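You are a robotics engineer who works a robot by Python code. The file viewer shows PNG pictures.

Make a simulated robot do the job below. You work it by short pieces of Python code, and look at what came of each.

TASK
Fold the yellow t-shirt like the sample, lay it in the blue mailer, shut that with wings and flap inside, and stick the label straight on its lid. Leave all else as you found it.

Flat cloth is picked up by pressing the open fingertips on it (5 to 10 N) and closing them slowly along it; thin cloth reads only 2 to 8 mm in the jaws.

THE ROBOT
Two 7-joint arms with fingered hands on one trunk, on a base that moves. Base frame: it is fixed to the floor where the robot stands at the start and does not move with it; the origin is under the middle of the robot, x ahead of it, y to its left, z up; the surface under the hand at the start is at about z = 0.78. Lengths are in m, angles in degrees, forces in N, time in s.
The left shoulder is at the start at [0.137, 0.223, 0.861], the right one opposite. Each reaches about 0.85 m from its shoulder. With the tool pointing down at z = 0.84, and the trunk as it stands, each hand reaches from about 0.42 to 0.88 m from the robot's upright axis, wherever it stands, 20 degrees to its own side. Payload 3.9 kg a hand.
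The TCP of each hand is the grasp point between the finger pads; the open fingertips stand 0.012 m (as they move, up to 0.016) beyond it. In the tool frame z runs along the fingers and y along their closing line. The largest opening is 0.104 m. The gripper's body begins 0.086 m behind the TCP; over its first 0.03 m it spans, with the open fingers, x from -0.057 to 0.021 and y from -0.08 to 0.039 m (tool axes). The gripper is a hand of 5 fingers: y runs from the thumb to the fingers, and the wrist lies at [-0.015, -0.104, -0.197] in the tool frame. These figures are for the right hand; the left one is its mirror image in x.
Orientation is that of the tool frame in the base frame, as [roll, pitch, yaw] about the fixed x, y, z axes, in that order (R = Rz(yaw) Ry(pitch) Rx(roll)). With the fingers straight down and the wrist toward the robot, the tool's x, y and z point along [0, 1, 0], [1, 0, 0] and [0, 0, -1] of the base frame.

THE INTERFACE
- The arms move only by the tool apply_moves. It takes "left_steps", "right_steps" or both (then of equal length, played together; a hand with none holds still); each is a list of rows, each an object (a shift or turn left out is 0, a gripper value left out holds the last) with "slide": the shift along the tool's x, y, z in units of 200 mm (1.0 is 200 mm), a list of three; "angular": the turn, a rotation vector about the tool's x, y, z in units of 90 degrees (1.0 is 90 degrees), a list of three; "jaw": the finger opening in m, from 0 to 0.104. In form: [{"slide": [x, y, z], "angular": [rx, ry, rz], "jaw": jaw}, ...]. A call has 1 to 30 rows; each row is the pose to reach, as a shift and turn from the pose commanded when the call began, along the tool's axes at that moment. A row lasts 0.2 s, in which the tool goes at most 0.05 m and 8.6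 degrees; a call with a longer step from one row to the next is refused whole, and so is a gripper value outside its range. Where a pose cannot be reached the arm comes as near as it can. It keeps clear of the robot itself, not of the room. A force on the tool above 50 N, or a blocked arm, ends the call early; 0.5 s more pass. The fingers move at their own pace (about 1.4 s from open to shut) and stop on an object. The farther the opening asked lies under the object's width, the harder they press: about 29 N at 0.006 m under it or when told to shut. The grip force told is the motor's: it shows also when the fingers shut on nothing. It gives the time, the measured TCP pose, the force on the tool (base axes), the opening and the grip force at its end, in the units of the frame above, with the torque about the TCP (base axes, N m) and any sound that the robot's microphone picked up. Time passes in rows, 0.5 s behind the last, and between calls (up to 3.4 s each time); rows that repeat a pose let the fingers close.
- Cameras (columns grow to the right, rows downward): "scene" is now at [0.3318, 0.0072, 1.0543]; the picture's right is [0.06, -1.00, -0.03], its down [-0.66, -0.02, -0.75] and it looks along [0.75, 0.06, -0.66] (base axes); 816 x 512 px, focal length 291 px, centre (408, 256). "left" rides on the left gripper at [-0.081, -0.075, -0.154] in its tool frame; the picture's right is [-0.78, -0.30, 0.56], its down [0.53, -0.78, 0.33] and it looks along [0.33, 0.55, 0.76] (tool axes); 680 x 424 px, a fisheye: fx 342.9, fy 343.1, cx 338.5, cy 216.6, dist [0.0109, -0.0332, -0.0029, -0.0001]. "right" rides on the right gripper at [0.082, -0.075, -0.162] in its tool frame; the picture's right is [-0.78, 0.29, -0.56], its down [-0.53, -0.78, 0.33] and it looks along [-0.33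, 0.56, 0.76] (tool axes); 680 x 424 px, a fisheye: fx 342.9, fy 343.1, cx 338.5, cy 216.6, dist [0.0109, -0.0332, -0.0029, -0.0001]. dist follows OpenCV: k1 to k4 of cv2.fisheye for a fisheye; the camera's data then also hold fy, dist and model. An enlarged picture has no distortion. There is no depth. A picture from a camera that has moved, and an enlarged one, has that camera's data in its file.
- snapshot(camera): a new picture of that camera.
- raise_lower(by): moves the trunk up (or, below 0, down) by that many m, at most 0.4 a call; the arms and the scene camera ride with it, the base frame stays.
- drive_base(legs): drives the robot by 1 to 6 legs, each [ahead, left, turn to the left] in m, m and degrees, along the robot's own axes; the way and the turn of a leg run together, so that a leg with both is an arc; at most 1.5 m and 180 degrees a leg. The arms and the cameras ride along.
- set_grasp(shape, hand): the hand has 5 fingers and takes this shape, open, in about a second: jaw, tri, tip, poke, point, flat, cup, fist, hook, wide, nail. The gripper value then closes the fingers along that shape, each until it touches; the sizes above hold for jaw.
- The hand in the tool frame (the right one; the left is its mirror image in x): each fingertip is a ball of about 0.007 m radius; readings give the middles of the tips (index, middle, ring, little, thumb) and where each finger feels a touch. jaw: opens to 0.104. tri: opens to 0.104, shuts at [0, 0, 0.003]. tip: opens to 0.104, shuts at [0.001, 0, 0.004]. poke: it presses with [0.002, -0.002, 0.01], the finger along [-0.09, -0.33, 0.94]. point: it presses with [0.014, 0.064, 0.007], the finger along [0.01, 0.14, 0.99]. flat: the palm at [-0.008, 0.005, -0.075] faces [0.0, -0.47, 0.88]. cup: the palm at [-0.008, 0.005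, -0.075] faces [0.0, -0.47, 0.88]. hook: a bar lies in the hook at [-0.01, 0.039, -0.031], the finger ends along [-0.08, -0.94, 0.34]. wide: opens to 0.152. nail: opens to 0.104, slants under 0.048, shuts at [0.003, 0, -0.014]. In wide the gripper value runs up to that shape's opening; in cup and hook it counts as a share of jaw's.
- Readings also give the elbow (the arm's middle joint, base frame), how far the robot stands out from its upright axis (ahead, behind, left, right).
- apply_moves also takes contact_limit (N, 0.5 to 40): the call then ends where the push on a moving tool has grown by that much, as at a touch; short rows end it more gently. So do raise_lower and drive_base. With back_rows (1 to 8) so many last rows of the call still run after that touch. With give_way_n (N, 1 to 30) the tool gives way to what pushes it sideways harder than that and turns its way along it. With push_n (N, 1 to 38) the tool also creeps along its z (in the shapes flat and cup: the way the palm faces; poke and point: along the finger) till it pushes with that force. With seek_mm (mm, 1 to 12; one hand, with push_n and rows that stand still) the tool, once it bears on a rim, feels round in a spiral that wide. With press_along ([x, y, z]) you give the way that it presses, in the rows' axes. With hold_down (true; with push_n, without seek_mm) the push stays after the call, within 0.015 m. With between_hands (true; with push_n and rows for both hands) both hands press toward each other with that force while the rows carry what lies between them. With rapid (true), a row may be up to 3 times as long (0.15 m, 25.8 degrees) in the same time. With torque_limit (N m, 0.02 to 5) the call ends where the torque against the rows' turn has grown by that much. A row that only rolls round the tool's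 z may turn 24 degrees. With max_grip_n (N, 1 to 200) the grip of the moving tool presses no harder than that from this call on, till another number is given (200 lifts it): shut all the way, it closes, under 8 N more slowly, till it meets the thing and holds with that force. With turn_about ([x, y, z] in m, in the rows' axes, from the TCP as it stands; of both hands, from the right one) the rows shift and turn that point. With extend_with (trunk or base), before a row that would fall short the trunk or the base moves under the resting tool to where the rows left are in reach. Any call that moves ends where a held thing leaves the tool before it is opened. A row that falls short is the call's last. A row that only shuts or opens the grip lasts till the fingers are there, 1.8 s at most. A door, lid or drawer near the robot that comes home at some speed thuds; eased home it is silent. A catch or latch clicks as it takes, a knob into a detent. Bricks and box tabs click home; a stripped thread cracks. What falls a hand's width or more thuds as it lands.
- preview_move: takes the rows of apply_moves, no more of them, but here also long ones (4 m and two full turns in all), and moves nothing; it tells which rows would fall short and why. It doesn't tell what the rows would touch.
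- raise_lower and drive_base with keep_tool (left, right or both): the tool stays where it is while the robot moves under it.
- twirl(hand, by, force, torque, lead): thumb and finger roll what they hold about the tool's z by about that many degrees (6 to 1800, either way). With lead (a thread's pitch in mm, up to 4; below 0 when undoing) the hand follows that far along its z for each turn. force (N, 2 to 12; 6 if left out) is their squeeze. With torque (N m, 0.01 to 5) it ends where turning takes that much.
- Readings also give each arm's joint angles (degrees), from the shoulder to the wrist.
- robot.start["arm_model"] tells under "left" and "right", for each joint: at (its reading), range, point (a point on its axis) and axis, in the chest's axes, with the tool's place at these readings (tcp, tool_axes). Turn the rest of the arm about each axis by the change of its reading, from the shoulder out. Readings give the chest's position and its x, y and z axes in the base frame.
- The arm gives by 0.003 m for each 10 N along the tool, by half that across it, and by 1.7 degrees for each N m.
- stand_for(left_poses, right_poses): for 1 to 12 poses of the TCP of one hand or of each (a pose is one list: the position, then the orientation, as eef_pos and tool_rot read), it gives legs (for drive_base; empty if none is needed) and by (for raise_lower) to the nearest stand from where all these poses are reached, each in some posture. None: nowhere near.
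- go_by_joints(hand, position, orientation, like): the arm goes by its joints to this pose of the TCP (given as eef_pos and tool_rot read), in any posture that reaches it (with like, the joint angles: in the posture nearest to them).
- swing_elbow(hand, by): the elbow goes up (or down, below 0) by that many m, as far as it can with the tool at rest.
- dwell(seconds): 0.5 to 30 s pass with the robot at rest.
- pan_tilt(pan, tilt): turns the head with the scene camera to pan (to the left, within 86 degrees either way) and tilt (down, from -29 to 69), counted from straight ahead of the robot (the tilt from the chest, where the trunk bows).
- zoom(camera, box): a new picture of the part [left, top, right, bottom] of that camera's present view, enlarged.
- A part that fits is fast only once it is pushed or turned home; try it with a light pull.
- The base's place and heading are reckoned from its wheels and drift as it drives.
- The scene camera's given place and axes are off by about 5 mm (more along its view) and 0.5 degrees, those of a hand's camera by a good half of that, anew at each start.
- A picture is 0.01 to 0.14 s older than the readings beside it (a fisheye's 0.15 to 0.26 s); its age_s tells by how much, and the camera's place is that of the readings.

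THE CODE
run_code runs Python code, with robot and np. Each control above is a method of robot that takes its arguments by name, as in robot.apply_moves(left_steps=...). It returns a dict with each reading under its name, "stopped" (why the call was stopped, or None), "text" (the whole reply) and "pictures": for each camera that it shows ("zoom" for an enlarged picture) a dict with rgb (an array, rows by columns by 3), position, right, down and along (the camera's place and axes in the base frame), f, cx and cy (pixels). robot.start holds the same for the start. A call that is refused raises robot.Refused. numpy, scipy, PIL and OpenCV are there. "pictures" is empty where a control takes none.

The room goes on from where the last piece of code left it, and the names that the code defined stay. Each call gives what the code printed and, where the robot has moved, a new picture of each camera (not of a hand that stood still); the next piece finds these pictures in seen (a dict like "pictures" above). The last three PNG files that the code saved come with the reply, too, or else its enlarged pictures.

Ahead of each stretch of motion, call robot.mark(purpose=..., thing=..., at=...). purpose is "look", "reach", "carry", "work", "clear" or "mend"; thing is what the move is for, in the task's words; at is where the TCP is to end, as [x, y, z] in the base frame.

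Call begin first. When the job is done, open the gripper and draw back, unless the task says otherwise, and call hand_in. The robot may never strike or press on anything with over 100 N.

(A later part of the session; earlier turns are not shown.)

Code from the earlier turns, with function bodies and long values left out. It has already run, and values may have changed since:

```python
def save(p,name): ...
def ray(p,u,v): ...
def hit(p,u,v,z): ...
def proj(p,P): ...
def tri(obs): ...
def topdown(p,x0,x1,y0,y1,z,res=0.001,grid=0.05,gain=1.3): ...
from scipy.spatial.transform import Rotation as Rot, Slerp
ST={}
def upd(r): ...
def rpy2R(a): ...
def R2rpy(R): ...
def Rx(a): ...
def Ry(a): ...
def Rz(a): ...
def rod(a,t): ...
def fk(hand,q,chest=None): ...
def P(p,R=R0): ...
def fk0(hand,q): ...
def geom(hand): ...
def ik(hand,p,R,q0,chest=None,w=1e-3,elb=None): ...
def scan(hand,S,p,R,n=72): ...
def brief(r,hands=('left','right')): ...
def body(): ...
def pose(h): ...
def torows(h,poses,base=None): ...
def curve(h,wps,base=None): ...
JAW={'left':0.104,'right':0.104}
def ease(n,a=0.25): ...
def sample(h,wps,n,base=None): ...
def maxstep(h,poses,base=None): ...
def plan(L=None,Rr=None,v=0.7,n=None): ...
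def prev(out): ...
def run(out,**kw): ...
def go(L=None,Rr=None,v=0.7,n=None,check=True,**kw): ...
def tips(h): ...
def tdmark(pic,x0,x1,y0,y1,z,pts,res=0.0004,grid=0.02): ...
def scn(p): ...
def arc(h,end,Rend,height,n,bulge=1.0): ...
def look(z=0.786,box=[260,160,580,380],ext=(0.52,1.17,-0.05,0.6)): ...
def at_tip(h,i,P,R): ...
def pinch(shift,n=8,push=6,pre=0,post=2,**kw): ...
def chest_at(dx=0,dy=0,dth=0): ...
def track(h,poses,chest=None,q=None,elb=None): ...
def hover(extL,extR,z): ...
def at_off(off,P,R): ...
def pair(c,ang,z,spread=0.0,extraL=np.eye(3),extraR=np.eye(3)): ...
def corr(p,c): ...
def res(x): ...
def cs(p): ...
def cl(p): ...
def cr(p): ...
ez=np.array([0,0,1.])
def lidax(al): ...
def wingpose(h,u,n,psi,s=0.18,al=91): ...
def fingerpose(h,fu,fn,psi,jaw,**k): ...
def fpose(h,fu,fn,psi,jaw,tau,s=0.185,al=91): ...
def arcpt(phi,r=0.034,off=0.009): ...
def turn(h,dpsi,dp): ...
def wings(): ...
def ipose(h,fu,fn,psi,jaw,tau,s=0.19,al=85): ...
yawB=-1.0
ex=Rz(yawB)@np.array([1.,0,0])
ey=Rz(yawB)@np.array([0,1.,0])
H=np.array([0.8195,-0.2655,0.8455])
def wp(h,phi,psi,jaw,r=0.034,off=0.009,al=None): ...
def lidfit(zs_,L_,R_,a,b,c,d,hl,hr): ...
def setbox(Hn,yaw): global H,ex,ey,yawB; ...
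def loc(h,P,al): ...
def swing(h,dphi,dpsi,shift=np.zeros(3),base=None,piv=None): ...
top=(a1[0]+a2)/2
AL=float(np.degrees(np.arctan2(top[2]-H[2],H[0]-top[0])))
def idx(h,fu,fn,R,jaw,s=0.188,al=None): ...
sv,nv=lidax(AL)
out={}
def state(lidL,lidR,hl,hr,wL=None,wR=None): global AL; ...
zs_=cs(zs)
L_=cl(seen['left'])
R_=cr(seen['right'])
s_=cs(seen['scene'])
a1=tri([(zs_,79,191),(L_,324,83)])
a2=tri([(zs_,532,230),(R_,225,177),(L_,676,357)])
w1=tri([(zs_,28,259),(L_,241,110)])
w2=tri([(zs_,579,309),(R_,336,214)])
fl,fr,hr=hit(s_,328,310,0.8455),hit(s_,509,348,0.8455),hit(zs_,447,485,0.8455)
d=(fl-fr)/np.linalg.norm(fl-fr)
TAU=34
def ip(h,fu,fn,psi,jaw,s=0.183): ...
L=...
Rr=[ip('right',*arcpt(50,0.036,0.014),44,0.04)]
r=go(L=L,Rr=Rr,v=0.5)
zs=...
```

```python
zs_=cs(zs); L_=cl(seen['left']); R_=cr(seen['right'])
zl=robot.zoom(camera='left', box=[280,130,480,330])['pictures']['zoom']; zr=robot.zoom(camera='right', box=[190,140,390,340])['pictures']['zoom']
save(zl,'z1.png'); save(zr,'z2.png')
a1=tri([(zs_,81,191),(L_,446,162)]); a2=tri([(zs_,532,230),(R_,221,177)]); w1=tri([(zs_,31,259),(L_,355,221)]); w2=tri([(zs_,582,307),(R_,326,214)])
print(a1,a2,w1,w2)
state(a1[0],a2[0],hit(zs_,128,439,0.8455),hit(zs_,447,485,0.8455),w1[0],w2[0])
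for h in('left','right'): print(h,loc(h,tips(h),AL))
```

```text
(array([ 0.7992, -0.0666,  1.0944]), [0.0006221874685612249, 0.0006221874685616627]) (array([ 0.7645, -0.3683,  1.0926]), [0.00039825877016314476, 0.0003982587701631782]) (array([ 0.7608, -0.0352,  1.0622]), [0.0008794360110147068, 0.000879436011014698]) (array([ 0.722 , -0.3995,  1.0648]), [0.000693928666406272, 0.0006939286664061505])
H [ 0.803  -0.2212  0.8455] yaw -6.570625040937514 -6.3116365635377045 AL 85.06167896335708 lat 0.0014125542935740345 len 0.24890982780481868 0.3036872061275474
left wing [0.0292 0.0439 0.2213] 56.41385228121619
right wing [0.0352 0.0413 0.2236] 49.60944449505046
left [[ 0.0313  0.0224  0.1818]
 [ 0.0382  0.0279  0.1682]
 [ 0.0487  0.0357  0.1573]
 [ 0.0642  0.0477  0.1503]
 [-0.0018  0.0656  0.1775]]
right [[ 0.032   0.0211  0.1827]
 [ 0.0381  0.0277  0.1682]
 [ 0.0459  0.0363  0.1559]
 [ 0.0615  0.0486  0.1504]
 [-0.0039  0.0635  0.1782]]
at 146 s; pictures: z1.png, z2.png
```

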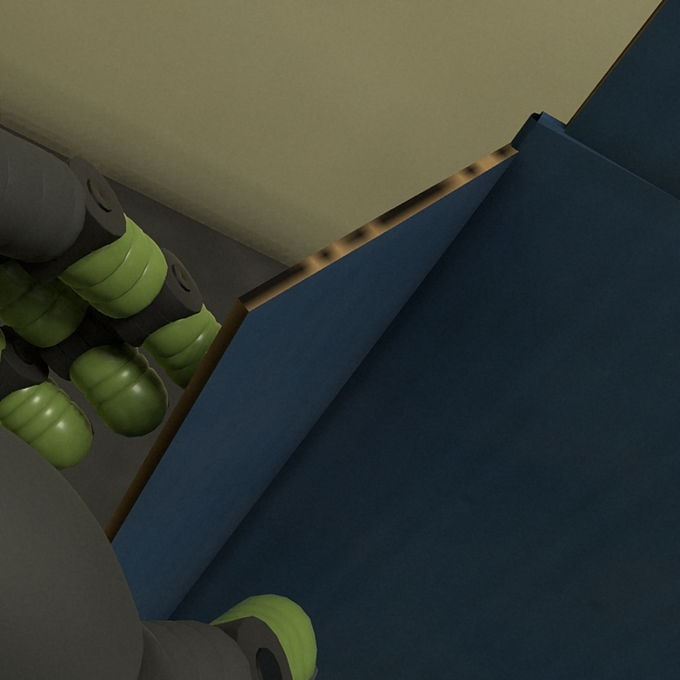

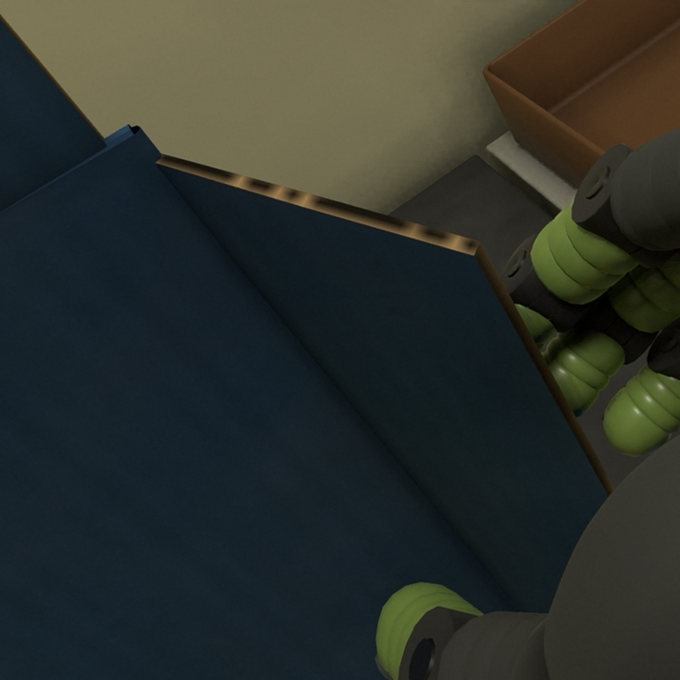

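```python
H0=H.copy(); yaw0=yawB
out={'left':[],'right':[]}
path=[(0.027,0.025,43),(0.022,0.031,45),(0.017,0.035,47),(0.012,0.036,49),(0.008,0.035,50),(0.004,0.034,50)]
for fu,fn,psi in path:
    for h in out: out[h].append(ip(h,fu,fn,psi,0.04))
for k in ease(7):
    setbox(H0+np.array([0.014,-0.048,0])*k,yaw0+4.5*k)
    for h in out: out[h].append(ip(h,0.003,0.034,50,0.04))
print([maxstep(h,out[h]) for h in out]); r=prev(out)
if 'every row is in reach' in r['text']:
    robot.mark(purpose='work', thing='wings of the blue mailer (fold inward)', at=[float(x) for x in out['left'][-1][0]])
    r=run(out)
    for h in('left','right'): print(h,loc(h,tips(h),AL))
    zs=wings()
else: setbox(H0,yaw0)
```

```text
[np.float64(0.2325581395348842), np.float64(0.23255813953488425)]
preview: every row is in reach
left fingertips at the last pose, as now bent (base frame): [[0.772, -0.114, 1.025], [0.767, -0.107, 1.011], [0.758, -0.099, 0.999], [0.746, -0.085, 0.991], [0.733, -0.152, 1.018]]
right fingertips at the last pose, as now bent (base frame): [[0.762, -0.422, 1.025], [0.755, -0.427, 1.01], [0.747, -0.435, 0.997], [0.734, -0.448, 0.991], [0.725, -0.381, 1.017]]
t 148.8 stopped: None
  left [0.7488, -0.1277, 1.0216] [173.6, 59.9, 132.7] F [0.1, 5.3, 0.4] gap 0.0385 grip 0.1 elb [0.474, 0.2, 1.044] q [86.7, 44.2, -74.2, 125.2, 21.4, -85.6, 144.5]
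  right [0.7396, -0.4058, 1.0208] [173.8, -59.8, 42.9] F [-0.3, -3.6, 1.2] gap 0.039 grip 0.0 elb [0.423, -0.708, 1.145] q [115.3, 52.4, -107.0, 128.0, -152.8, 75.0, -18.1]
  * left_touch: [[-0.0096, 0.0262, 0.0125], -, -, -, -]
  * right_touch: [[0.0078, 0.0233, 0.0075], -, -, -, -]
  * left joints allow a turn about the tool's z of: [360.0, -60.0]
  * right joints allow a turn about the tool's z of: [360.0, -10.0]
left [[ 0.0025  0.0359  0.1849]
 [ 0.0099  0.0421  0.1704]
 [ 0.0191  0.0514  0.1595]
 [ 0.0326  0.0657  0.1525]
 [-0.0352  0.0734  0.1802]]
right [[ 0.0054  0.0346  0.1834]
 [ 0.0106  0.0419  0.1689]
 [ 0.0174  0.0514  0.1566]
 [ 0.0317  0.0652  0.1512]
 [-0.0347  0.0733  0.1796]]
at 149 s; pictures: scene, right, left, z1.png
```

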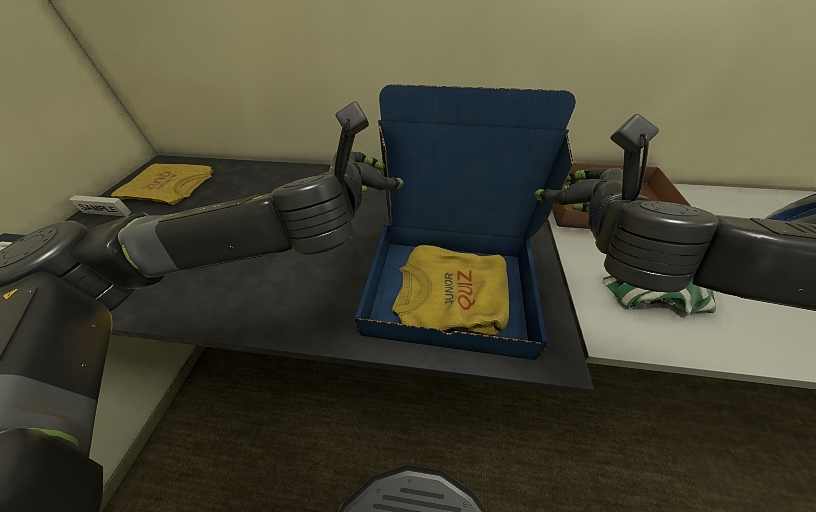

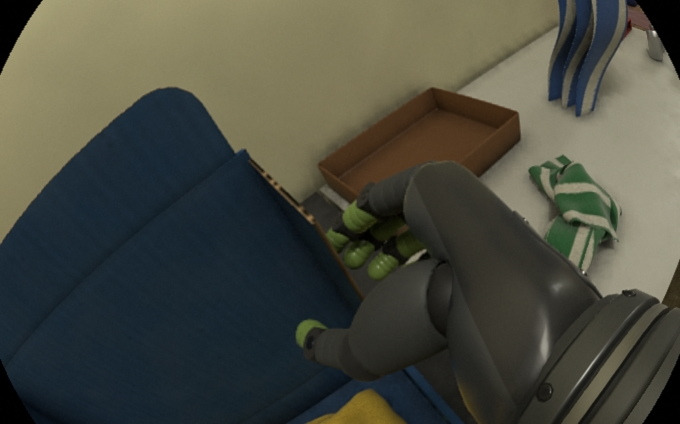

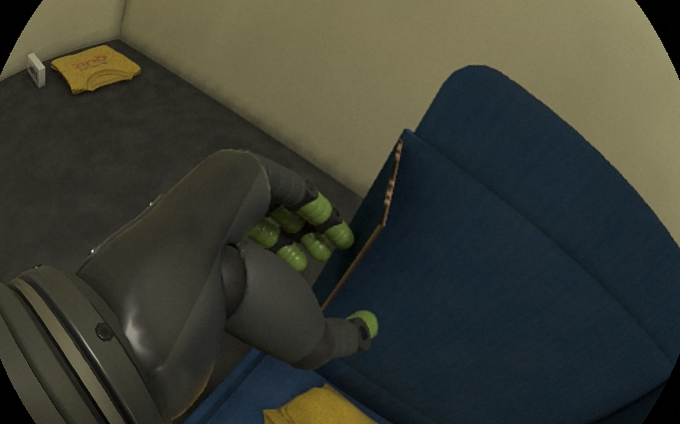

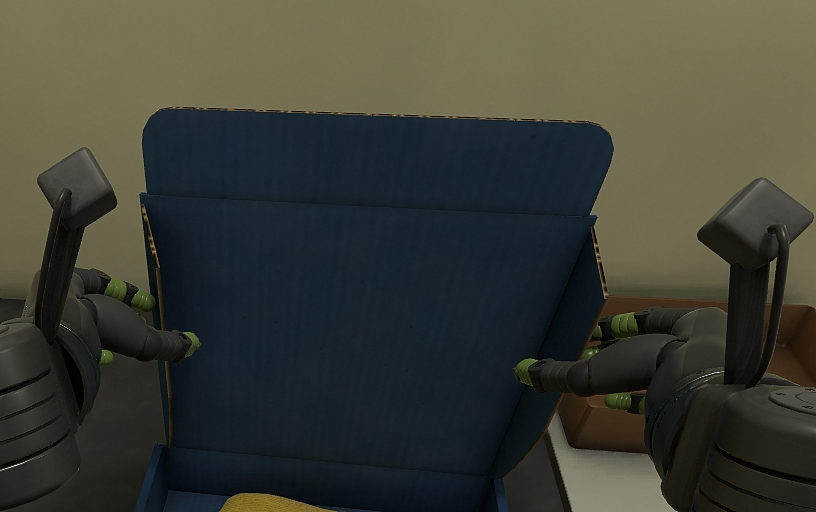

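```python
zs_=cs(zs); L_=cl(seen['left']); R_=cr(seen['right'])
a1=tri([(zs_,141,193),(L_,407,129)]); a2=tri([(zs_,597,216),(R_,245,150)]); w1=tri([(zs_,158,268),(L_,383,226)]); w2=tri([(zs_,606,297),(R_,314,222)])
print(a1,a2,w1,w2)
state(a1[0],a2[0],hit(zs_,167,447,0.8455),hit(zs_,494,479,0.8455),w1[0],w2[0])
for h in('left','right'): print(h,loc(h,tips(h),AL))
```

```text
(array([ 0.7935, -0.1113,  1.0977]), [0.000793215418200927, 0.0007932154182008562]) (array([ 0.7859, -0.4129,  1.0945]), [9.463713892791397e-05, 9.463713892795159e-05]) (array([ 0.7539, -0.1286,  1.064 ]), [0.0012106125385029827, 0.0012106125385031123]) (array([ 0.7363, -0.4174,  1.0655]), [4.3452214902825356e-05, 4.345221490295615e-05])
H [ 0.806  -0.2635  0.8455] yaw -1.435512259219266 -2.532169730578623 AL 86.25286999350524 lat 0.0008626485846896303 len 0.25112150151084 0.3017627467818399
left wing [-0.0179  0.0424  0.2218] 112.91415956139788
right wing [0.0051 0.0498 0.2237] 84.11785554509
left [[-0.0028  0.0287  0.1834]
 [ 0.0046  0.0346  0.1688]
 [ 0.0137  0.0438  0.1577]
 [ 0.0272  0.0579  0.1504]
 [-0.0406  0.0661  0.1779]]
right [[ 0.0107  0.0272  0.1819]
 [ 0.016   0.0342  0.1673]
 [ 0.0228  0.0434  0.1548]
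 [ 0.0371  0.0571  0.1491]
 [-0.0293  0.0658  0.1773]]
at 149 s; pictures: none, as the robot has not moved
```

```python
sv,nv=lidax(AL)
def nudge(h,du,dn):
    p,R=pose(h); return p+ey*du*(1 if h=='left' else -1)+nv*dn,R,None
out={'left':[nudge('left',-0.003*k,-0.004*k) for k in ease(6)],'right':[nudge('right',-0.020*k,-0.004*k) for k in ease(6)]}
r=run(out)
zs=wings()
```

```text
t 150.6 stopped: None
  left [0.7529, -0.1311, 1.0211] [173.6, 59.8, 132.6] F [0.7, 4.5, -1.1] gap 0.0399 grip 0.0 elb [0.476, 0.196, 1.043] q [86.7, 43.4, -74.2, 124.2, 21.3, -85.5, 144.3]
  right [0.7445, -0.3875, 1.0203] [174.0, -59.8, 42.5] F [0.2, -4.2, 0.8] gap 0.0401 grip 0.1 elb [0.44, -0.693, 1.147] q [114.5, 48.4, -106.1, 126.6, -152.4, 77.2, -16.8]
  * left_touch: [[-0.0105, 0.0282, 0.012], -, -, -, -]
  * right_touch: [[0.009, 0.0267, 0.0107], -, -, -, -]
  * left joints allow a turn about the tool's z of: [360.0, -60.0]
  * right joints allow a turn about the tool's z of: [360.0, -10.0]
at 151 s; pictures: scene, right, left, z1.png
```

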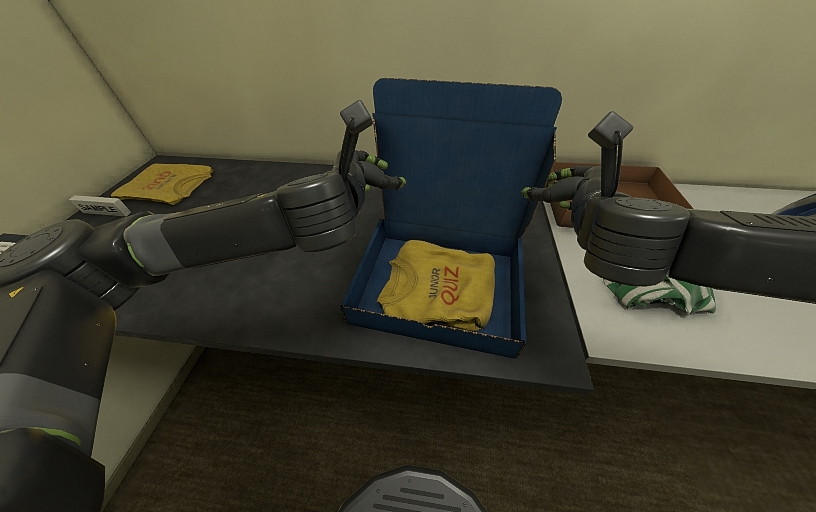

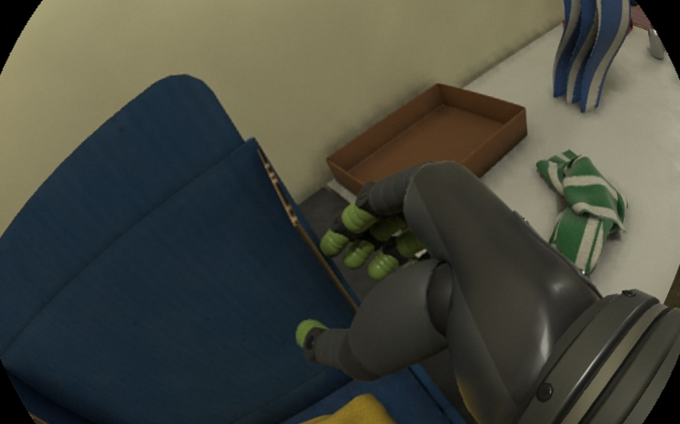

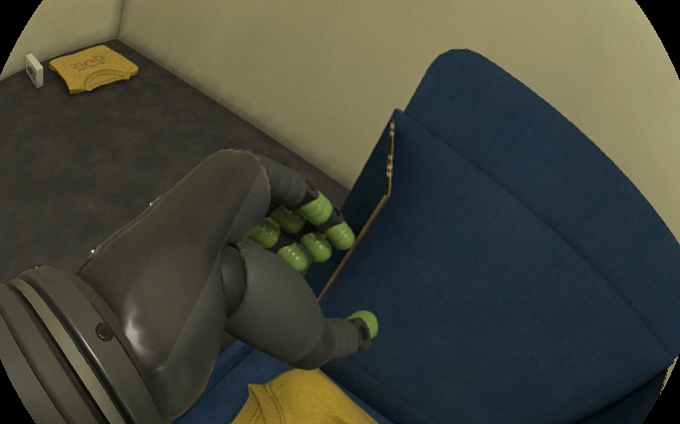

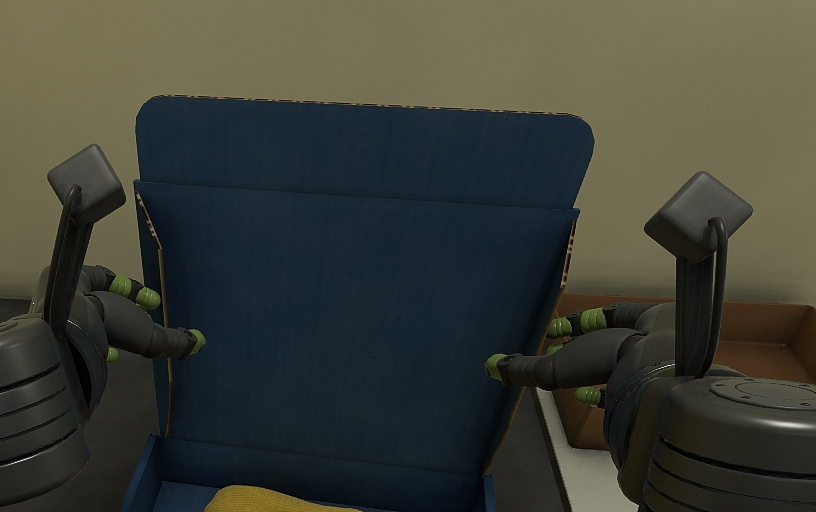

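```python
zs_=cs(zs); L_=cl(seen['left']); R_=cr(seen['right'])
a1=tri([(zs_,134,180),(L_,397,109)]); a2=tri([(zs_,579,209),(R_,254,139)]); w1=tri([(zs_,161,249),(L_,387,196)]); w2=tri([(zs_,565,287),(R_,296,224)])
print(a1,a2,w1,w2)
state(a1[0],a2[0],hit(zs_,160,437,0.8455),hit(zs_,483,476,0.8455),w1[0],w2[0])
for h in('left','right'): print(h,loc(h,tips(h),AL))
s_=cs(seen['scene']); print(hit(s_,344,306,0.8455),hit(s_,524,342,0.8455))
```

```text
(array([ 0.7943, -0.1072,  1.1055]), [0.0005982301676108312, 0.0005982301676105333]) (array([ 0.7851, -0.4001,  1.0983]), [0.0004998156989300958, 0.0004998156989301579]) (array([ 0.7805, -0.1265,  1.0647]), [0.0015109654078102703, 0.0015109654078101138]) (array([ 0.7384, -0.3908,  1.0709]), [0.0010576459607146936, 0.0010576459607145692])
H [ 0.8145 -0.2542  0.8455] yaw -1.803637166699943 -4.576836944628401 AL 84.46275821323802 lat -0.0007954468034795526 len 0.25764697064406933 0.2931143491357658
left wing [-0.0254  0.0198  0.2222] 142.05351446051995
right wing [-0.0104  0.0464  0.231 ] 102.68297376233956
left [[-0.0163  0.0292  0.1842]
 [-0.0094  0.0363  0.17  ]
 [-0.0004  0.0459  0.1592]
 [ 0.0128  0.0605  0.1524]
 [-0.0552  0.0665  0.1799]]
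right [[ 0.0029  0.0223  0.1822]
 [ 0.0082  0.0297  0.1678]
 [ 0.0151  0.0392  0.1556]
 [ 0.0296  0.0528  0.1503]
 [-0.0365  0.0617  0.1789]]
[ 0.5865 -0.0625  0.8455] [ 0.551  -0.3785  0.8455]
at 151 s; pictures: none, as the robot has not moved
```

```python
setbox([0.812,-0.256,0.8455],-3.0); AL=85.0; sv,nv=lidax(AL)
for h in('left','right'): print(h,loc(h,tips(h),AL)[0])
L=[nudge('left',0.02,0.003),nudge('left',0.032,-0.014)]; Rr=[nudge('right',0.012,0.002),nudge('right',0.022,0.004)]
r=go(L=L,Rr=Rr,n=7)
zs=wings()
```

```text
left [-0.0142  0.028   0.1837]
right [0.0008 0.0221 0.1818]
t 153.8 stopped: None
  left [0.7691, -0.1021, 1.0221] [173.6, 59.7, 132.2] F [0.8, 0.9, -0.6] gap 0.0401 grip 0.0 elb [0.458, 0.216, 1.047] q [86.4, 48.1, -73.5, 122.0, 23.1, -78.7, 141.5]
  right [0.7399, -0.4069, 1.0199] [174.1, -59.7, 43.0] F [0.3, 0.2, 0.4] gap 0.0399 grip 0.0 elb [0.421, -0.71, 1.143] q [114.6, 52.8, -106.5, 128.0, -153.1, 74.5, -18.8]
  * left joints allow a turn about the tool's z of: [360.0, -70.0]
  * right joints allow a turn about the tool's z of: [360.0, -10.0]
at 154 s; pictures: scene, right, left, z1.png
```

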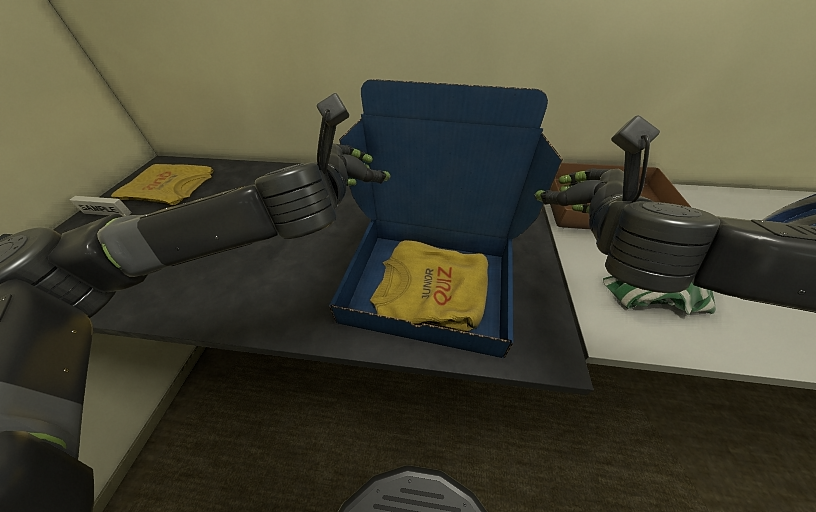

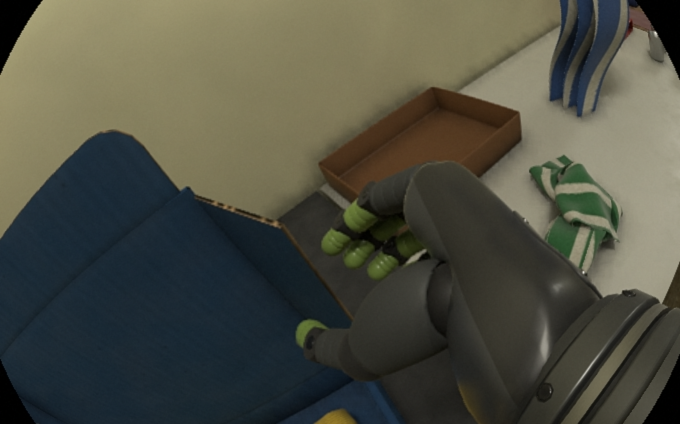

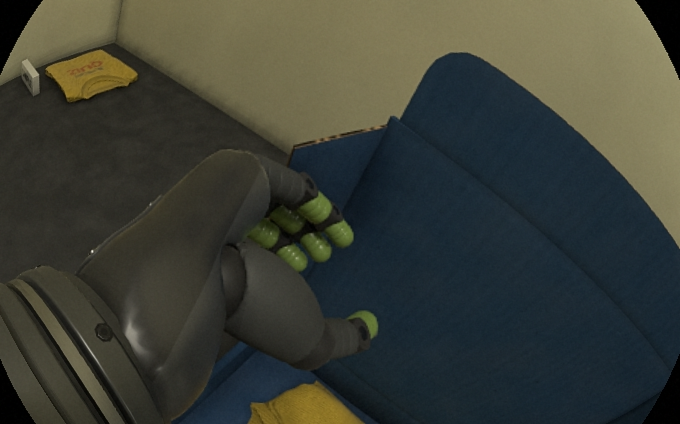

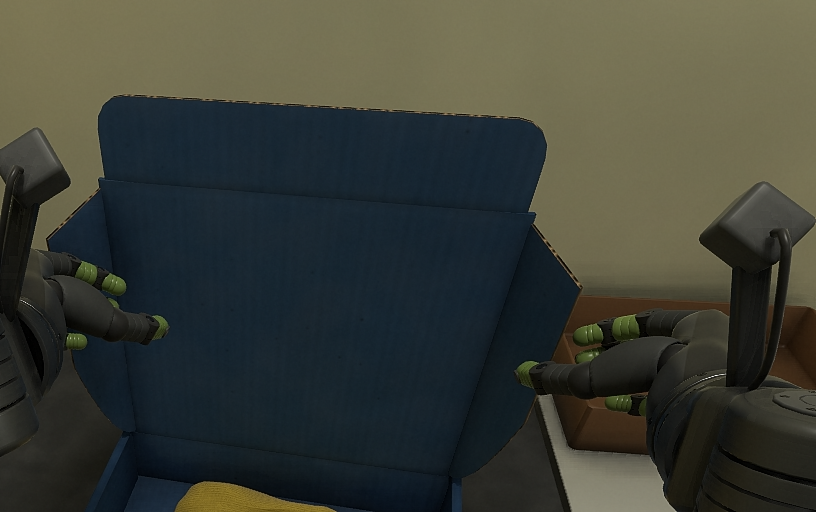

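```python
zs_=cs(zs); L_=cl(seen['left']); R_=cr(seen['right'])
a1=tri([(zs_,99,178),(L_,394,117)]); a2=tri([(zs_,536,213),(R_,189,187)]); w1=tri([(zs_,47,240),(L_,293,148)]); w2=tri([(zs_,582,288),(R_,281,225)])
print(a1,a2,w1,w2)
state(a1[0],a2[0],hit(zs_,134,433,0.8455),hit(zs_,451,477,0.8455),w1[0],w2[0])
for h in('left','right'): print(h,loc(h,tips(h),AL))
s_=cs(seen['scene']); print(hit(s_,333,306,0.8455),hit(s_,511,341,0.8455))
```

```text
(array([ 0.8147, -0.0767,  1.0998]), [0.0009018659964376149, 0.0009018659964378263]) (array([ 0.7923, -0.3767,  1.0936]), [0.00010784127677604825, 0.00010784127677617725]) (array([ 0.7944, -0.037 ,  1.0611]), [0.00036601271810776073, 0.000366012718107745]) (array([ 0.748 , -0.4056,  1.0662]), [0.00036562237184073335, 0.0003656223718410028])
H [ 0.8157 -0.226   0.8455] yaw -4.269291863819151 -6.053245102911077 AL 87.24262481293248 lat -0.0018112640167349398 len 0.25151221217693026 0.3008802303862042
left wing [0.0353 0.0278 0.2172] 38.16763738784297
right wing [0.0339 0.0406 0.223 ] 50.12139180704327
left [[-0.0139  0.0279  0.1833]
 [-0.0092  0.0342  0.1685]
 [-0.0005  0.0436  0.1574]
 [ 0.0124  0.0582  0.1499]
 [-0.0559  0.0637  0.1769]]
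right [[0.0518 0.0271 0.1803]
 [0.0574 0.0336 0.1656]
 [0.0647 0.0422 0.1529]
 [0.0798 0.0549 0.147 ]
 [0.0142 0.068  0.1752]]
[ 0.585  -0.0417  0.8455] [ 0.5511 -0.3578  0.8455]
at 154 s; pictures: none, as the robot has not moved
```

```python
sv,nv=lidax(AL)
for fl_ in(-8,0,8):
    w=np.cos(np.radians(fl_))*sv+np.sin(np.radians(fl_))*nv
    print(fl_,[np.round(proj(c,H+sv*0.249+w*0.057+ey*y)) for c,y in((L_,0.10),(L_,0.0),(R_,-0.10),(zs_,0))])
def flappose(r,phi,psi,y=0.0,al=None,off=0.0):
    sv,nv=lidax(AL if al is None else al)
    def wm(a):
        t=np.radians(a); return np.cos(t)*sv+np.sin(t)*nv, np.sin(t)*sv-np.cos(t)*nv
    w,m=wm(phi); p=H+sv*0.249+w*r+m*off+ey*y; w,m=wm(psi)
    return p,np.array([np.cross(m,-w),m,-w]).T
pre=flappose(0.088,3,15); g=flappose(0.044,0,14)
pL,RLc=pose('left')
L=[(pL+nv*0.045+ey*-0.005,RLc,0.04),(pre[0]+nv*0.07+ey*0.04-sv*0.015,None,0.04),pre+(0.04,),g+(0.04,)]
L[1]=(L[1][0],Slerp([0,1],Rot.from_matrix(np.array([RLc,pre[1]])))(0.75).as_matrix(),0.04)
track('left',[pre,flappose(0.04,60,55),flappose(0.04,108,82)])
pR,RRc=pose('right')
Rr=[(pR-ey*0.035+nv*0.005,RRc)]
robot.mark(purpose='reach', thing='flap of the blue mailer', at=[float(x) for x in g[0]])
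out=plan(L,Rr,v=0.85); print(len(out['left'])); r=prev(out)
```

```text
-8 [array([523.,  91.]), array([652., 214.]), array([ 60., 165.]), array([314., 104.])]
0 [array([523.,  92.]), array([656., 220.]), array([ 56., 171.]), array([312., 107.])]
8 [array([522.,  96.]), array([659., 229.]), array([ 53., 178.]), array([311., 113.])]
left [ 0.795 -0.224  1.182] err 0.000 0.0 [117.  15. -71.  77.  57. -87.  54.] elb [0.52 0.05 1.2 ] wr [ 0.64 -0.19  1.34]
left [ 0.768 -0.222  1.113] err 0.000 0.0 [ 98.  27. -83. 115.   0. -84.  84.] elb [0.53 0.11 1.09] wr [ 0.55 -0.19  1.13]
left [ 0.767 -0.222  1.08 ] err 0.000 0.0 [ 90.  26. -99. 110. -43. -87. 102.] elb [0.53 0.11 1.04] wr [ 0.56 -0.19  0.99]
15
preview: every row is in reach
left fingertips at the last pose, as now bent (base frame): [[0.829, -0.232, 1.142], [0.83, -0.215, 1.142], [0.83, -0.199, 1.146], [0.83, -0.183, 1.158], [0.776, -0.221, 1.127]]
right fingertips at the last pose, as now bent (base frame): [[0.753, -0.458, 1.025], [0.747, -0.464, 1.01], [0.739, -0.471, 0.997], [0.725, -0.485, 0.99], [0.716, -0.417, 1.017]]
at 154 s; pictures: scene
```

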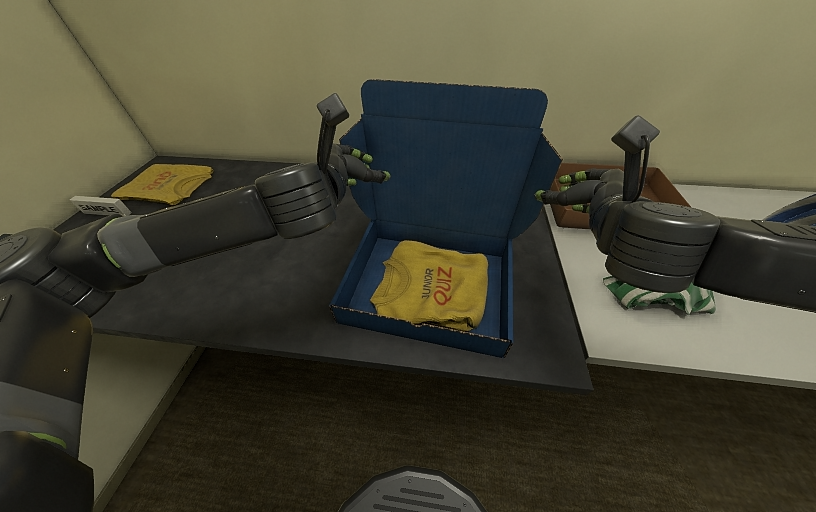

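```python
r=run(out)
pL,RLc=pose('left')
r=run({'left':[(pL,RLc,j) for j in(0.03,0.02,0.011,0.005,0.0,0.0,0.0)]})
sv,nv=lidax(AL); t=tips('left')-H; print(np.stack([t@sv-0.249,t@nv,t@ey],-1))
```

```text
t 158.0 stopped: None
  left [0.8025, -0.223, 1.1388] [163.1, -0.1, 84.9] F [-0.8, 3.7, -2.7] gap 0.0401 grip 0.1 elb [0.525, 0.065, 1.194] q [116.3, 17.6, -78.6, 81.3, 59.1, -81.8, 58.9]
  right [0.732, -0.4408, 1.0201] [174.0, -59.8, 43.1] F [0.3, 0.2, 0.0] gap 0.0399 grip 0.0 elb [0.39, -0.733, 1.138] q [115.8, 59.7, -108.0, 129.9, -153.5, 70.4, -21.5]
  * left joints allow a turn about the tool's z of: [100.0, -80.0]
  * right joints allow a turn about the tool's z of: [360.0, -10.0]
t 160.9 stopped: None
  left [0.8025, -0.223, 1.1388] [163.1, -0.2, 84.7] F [-0.7, 4.2, -2.7] gap 0.0053 grip 23.9 elb [0.525, 0.065, 1.194] q [116.3, 17.7, -78.5, 81.2, 59.2, -81.7, 58.6]
  * left_mean force: [-0.78, 3.61, -2.68]
  * left_touch: [[-0.006, 0.0034, 0.0019], [0.0114, 0.003, 0.003], [0.0269, 0.0036, -0.0013], [0.0427, 0.006, -0.0092], [-0.001, 0.0001, 0.0022]]
  * right_mean force: [0.06, 0.17, 0.04]
  * left joints allow a turn about the tool's z of: [100.0, -80.0]
[[ 0.0436 -0.0092 -0.004 ]
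 [ 0.0436 -0.0094  0.0126]
 [ 0.0468 -0.0093  0.0292]
 [ 0.0589 -0.0062  0.0452]
 [ 0.0421  0.0028  0.0007]]
at 161 s; pictures: scene, right, left
```

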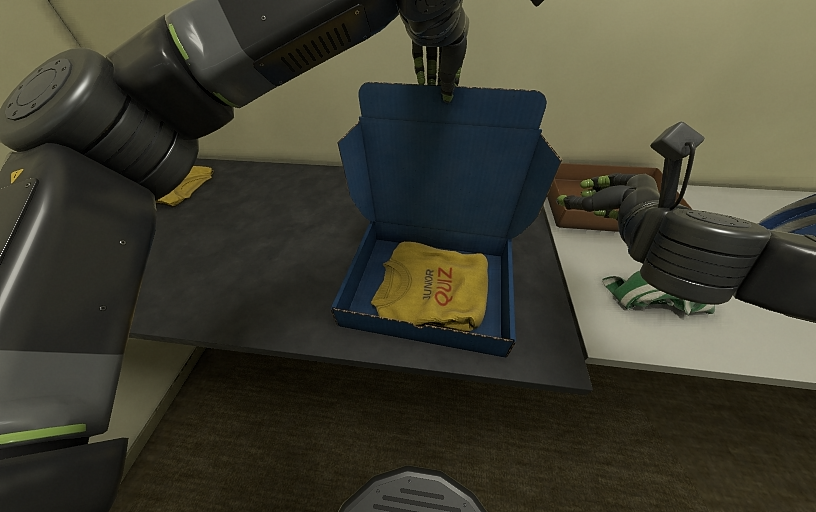

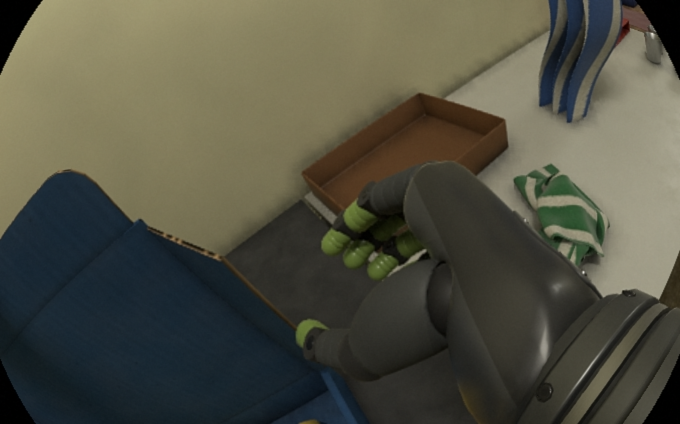

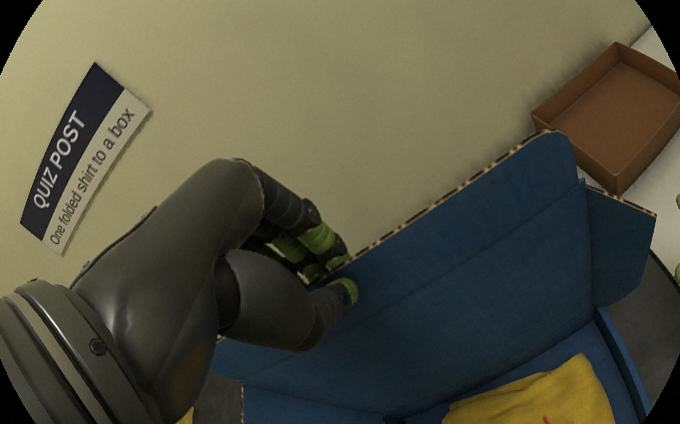

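```python
pL,RLc=pose('left'); q=(tips('left')[4]+(tips('left')[0]+tips('left')[1])/2)/2
c=H+sv*0.249+nv*(-0.003); c=c+ey*((q-c)@ey)
axis=np.cross(sv,nv)
def fswing(dphi,dpsi):
    Q=Rot.from_rotvec(axis*np.radians(dphi)).as_matrix(); Qh=Rot.from_rotvec(axis*np.radians(dpsi)).as_matrix()
    return c+Q@(q-c)+Qh@(pL-q),Qh@RLc
out={'left':[fswing(112*k,np.interp(k,[0,0.45,1],[0,50,76]))+(0.0,) for k in ease(17)]}
print(maxstep('left',out['left'])); r=prev(out)
if 'every row is in reach' in r['text']:
    robot.mark(purpose='work', thing='flap of the blue mailer (crease it)', at=[float(x) for x in out['left'][-1][0]])
    r=run(out,contact_limit=25); zs=wings()
```

```text
0.925182152038993
preview: every row is in reach
left fingertips at the last pose, as now bent (base frame): [[0.767, -0.227, 1.082], [0.769, -0.21, 1.082], [0.767, -0.194, 1.083], [0.756, -0.177, 1.083], [0.766, -0.222, 1.07]]
t 165.4 stopped: None
  left [0.7629, -0.22, 1.0798] [86.7, 0.2, 84.8] F [-2.5, -4.5, 7.9] gap 0.0048 grip 24.2 elb [0.536, 0.095, 1.0681] q [95.8, 23.0, -110.3, 107.1, -48.4, -96.2, 110.6]
  * left_touch: [[-0.0074, 0.0041, 0.0038], [0.0117, 0.0036, 0.0044], [0.0282, 0.0043, 0.0006], -, [-0.001, 0.0009, -0.0003]]
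  * left joints allow a turn about the tool's z of: [210.0, -140.0]
at 165 s; pictures: scene, left, z1.png
```

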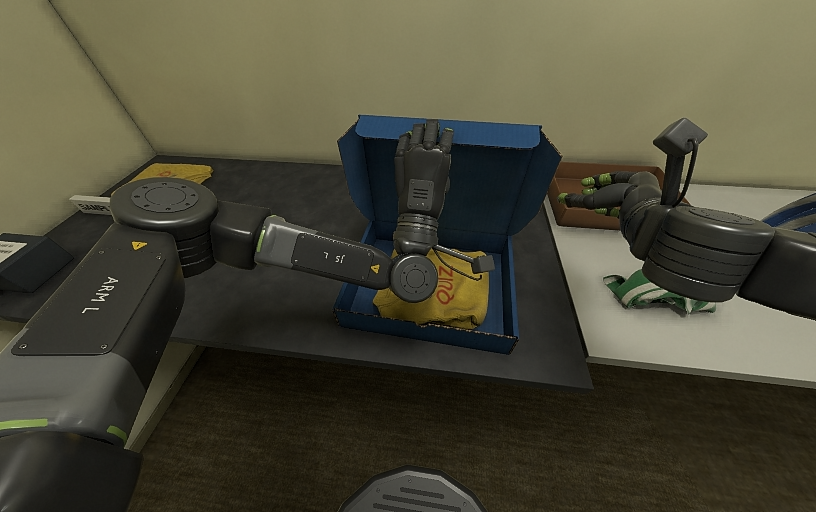

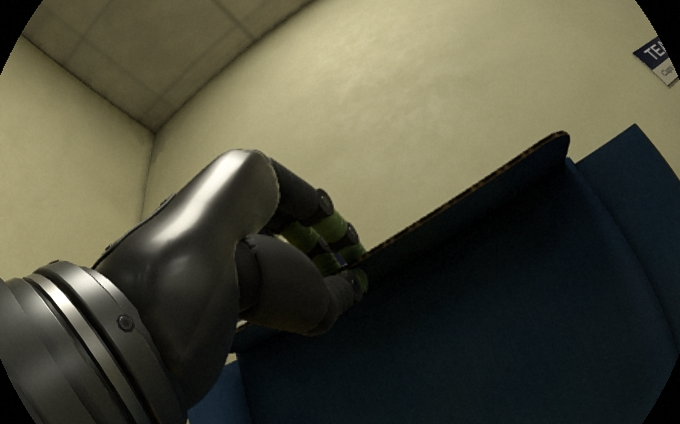

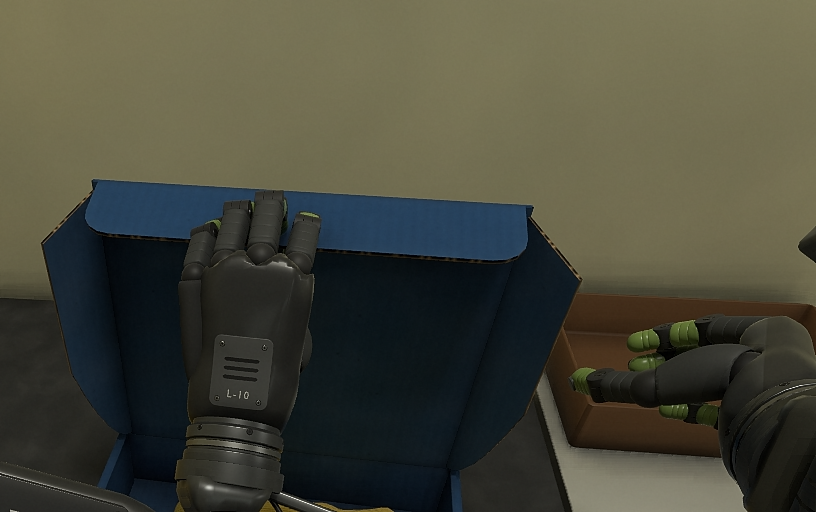

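```python
def pokeR(h,psi=22,dip=33):
    return wingpose(h,0,0,psi,0.18,90)[1]@Ry((1 if h=='left' else -1)*dip)
PT={'left':np.array([-0.002,-0.001,0.003]),'right':np.array([0.002,-0.001,0.003])}
def pk(h,fu,fn,al,s=0.18,R=None):
    R=pokeR(h) if R is None else R
    return wingpose(h,fu,fn,0,s,al)[0]-R@PT[h],R,None
for h in('left','right'):
    q0=None if h=='right' else [86,48,-73,122,23,-78,141]
    track(h,[pk(h,0.08,0.03,87)[:2],pk(h,0.003,0.03,87)[:2],pk(h,0.003,0.03,55)[:2],pk(h,0.003,0.03,19)[:2]],q=q0)
pL,RLc=pose('left'); pR,RRc=pose('right')
opn=[(pL+np.array([0,0,0.004])*i+nv*0.002*i,RLc,j) for i,j in enumerate((0.012,0.024,0.036,0.045),1)]
JAW['left']=0.045
tgt=pk('left',0.095,0.045,87)
sl=Slerp([0,1],Rot.from_matrix(np.array([RLc,tgt[1]])))
L=[(opn[-1][0]+nv*0.06+ez*0.012,sl(0.12).as_matrix()),(opn[-1][0]+nv*0.085+ey*0.14-ez*0.01,sl(0.6).as_matrix()),tgt[:2]]
out={'left':opn+sample('left',L,20,base=opn[-1][:2]),'right':sample('right',[pk('right',0.095,0.04,87)[:2]],24)}
print([maxstep(h,out[h]) for h in out]); r=prev(out)
```

```text
left [0.797 0.011 1.024] err 0.000 0.0 [ 72.  62. -50.  95.  83. -45.  65.] elb [0.38 0.27 1.02] wr [0.65 0.15 1.12]
left [ 0.79  -0.065  1.024] err 0.000 0.0 [ 73.  55. -51. 102.  68. -48.  82.] elb [0.41 0.24 1.01] wr [0.64 0.07 1.12]
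left [ 0.702 -0.057  0.976] err 0.000 0.0 [ 61.  70. -50. 122.  59. -40.  95.] elb [0.34 0.29 1.02] wr [0.55 0.08 1.07]
left [ 0.65  -0.053  0.876] err 0.000 0.0 [ 37.  75. -47. 128.  32. -27. 111.] elb [0.29 0.3  1.  ] wr [0.5  0.08 0.97]
right [ 0.755 -0.456  1.024] err 0.000 0.0 [ 121.   67. -113.  113. -123.   31.  -64.] elb [ 0.35 -0.76  1.13] wr [ 0.58 -0.56  1.12]
right [ 0.762 -0.38   1.024] err 0.000 0.0 [ 116.   56. -107.  114. -135.   39.  -48.] elb [ 0.4  -0.72  1.14] wr [ 0.59 -0.49  1.12]
right [ 0.674 -0.372  0.976] err 0.000 0.0 [ 109.   64. -107.  134. -152.   48.  -35.] elb [ 0.37 -0.75  1.11] wr [ 0.5  -0.48  1.07]
right [ 0.622 -0.367  0.876] err 0.000 0.0 [  20.   50.  -30.  139. -164.   58.  -71.] elb [ 0.28 -0.7   0.87] wr [ 0.45 -0.47  0.97]
[np.float64(0.691408648435509), np.float64(0.14899471216096105)]
preview: every row is in reach
left fingertips at the last pose, as now bent (base frame): [[0.793, 0.024, 1.022], [0.791, 0.034, 1.006], [0.787, 0.045, 0.994], [0.783, 0.063, 0.99], [0.78, 0.025, 1.018]]
right fingertips at the last pose, as now bent (base frame): [[0.771, -0.477, 1.026], [0.766, -0.485, 1.012], [0.761, -0.496, 0.999], [0.754, -0.514, 0.994], [0.72, -0.456, 1.021]]
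at 165 s; pictures: scene
```

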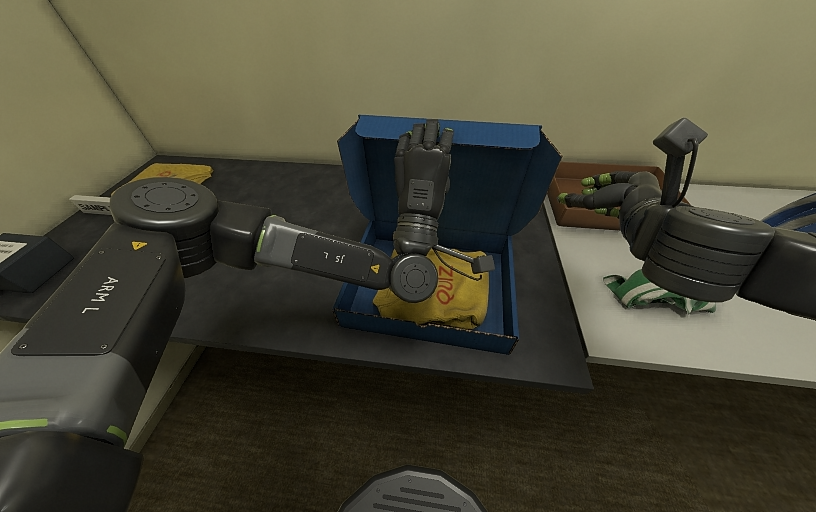

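```python
robot.mark(purpose='reach', thing='wings of the blue mailer', at=[float(x) for x in tgt[0]])
r=run(out)
r=robot.set_grasp(shape='poke',hand='left'); upd(r)
r=robot.set_grasp(shape='poke',hand='right'); brief(r)
print(ST['left_fingertips'],ST['right_fingertips']); zs=wings()
```

```text
t 171.4 stopped: None
  left [0.7833, 0.0272, 1.0179] [-178.9, 56.7, 108.2] F [2.6, -1.3, 1.6] gap 0.0451 grip 0.0 elb [0.3579, 0.289, 1.088] q [98.1, 70.4, -85.6, 98.3, 94.9, -31.6, 64.7]
  right [0.7437, -0.4704, 1.0232] [-179.6, -56.9, 62.8] F [-0.4, 0.2, -0.2] gap 0.0399 grip 0.1 elb [0.331, -0.763, 1.131] q [123.1, 70.9, -113.8, 115.0, -120.1, 30.3, -68.1]
  * left joints allow a turn about the tool's z of: [10.0, -130.0]
  * right joints allow a turn about the tool's z of: [360.0, -170.0]
t 174.6 stopped: None
  left [0.7832, 0.0272, 1.0177] [-179.1, 56.7, 108.1] F [2.7, -1.3, 1.3] gap 0.0 grip 0.1 elb [0.3579, 0.289, 1.088] q [98.1, 70.4, -85.6, 98.3, 94.8, -31.6, 64.7]
  right [0.7437, -0.4703, 1.0232] [-179.6, -56.9, 62.8] F [-0.1, 0.4, 0.2] gap 0.0 grip 0.0 elb [0.331, -0.763, 1.131] q [123.1, 70.9, -113.8, 115.0, -120.2, 30.3, -68.1]
[[-0.0024, -0.0003, 0.0024], [0.0088, -0.0044, -0.0471], [0.0254, -0.0073, -0.0545], [0.0378, -0.0077, -0.0606], [-0.006, -0.0032, -0.0407]] [[0.003, -0.0039, 0.0008], [-0.0093, -0.0036, -0.0436], [-0.0252, -0.0067, -0.052], [-0.0379, -0.0096, -0.0557], [0.0158, 0.0048, -0.0359]]
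at 175 s; pictures: scene, right, left, z1.png
```

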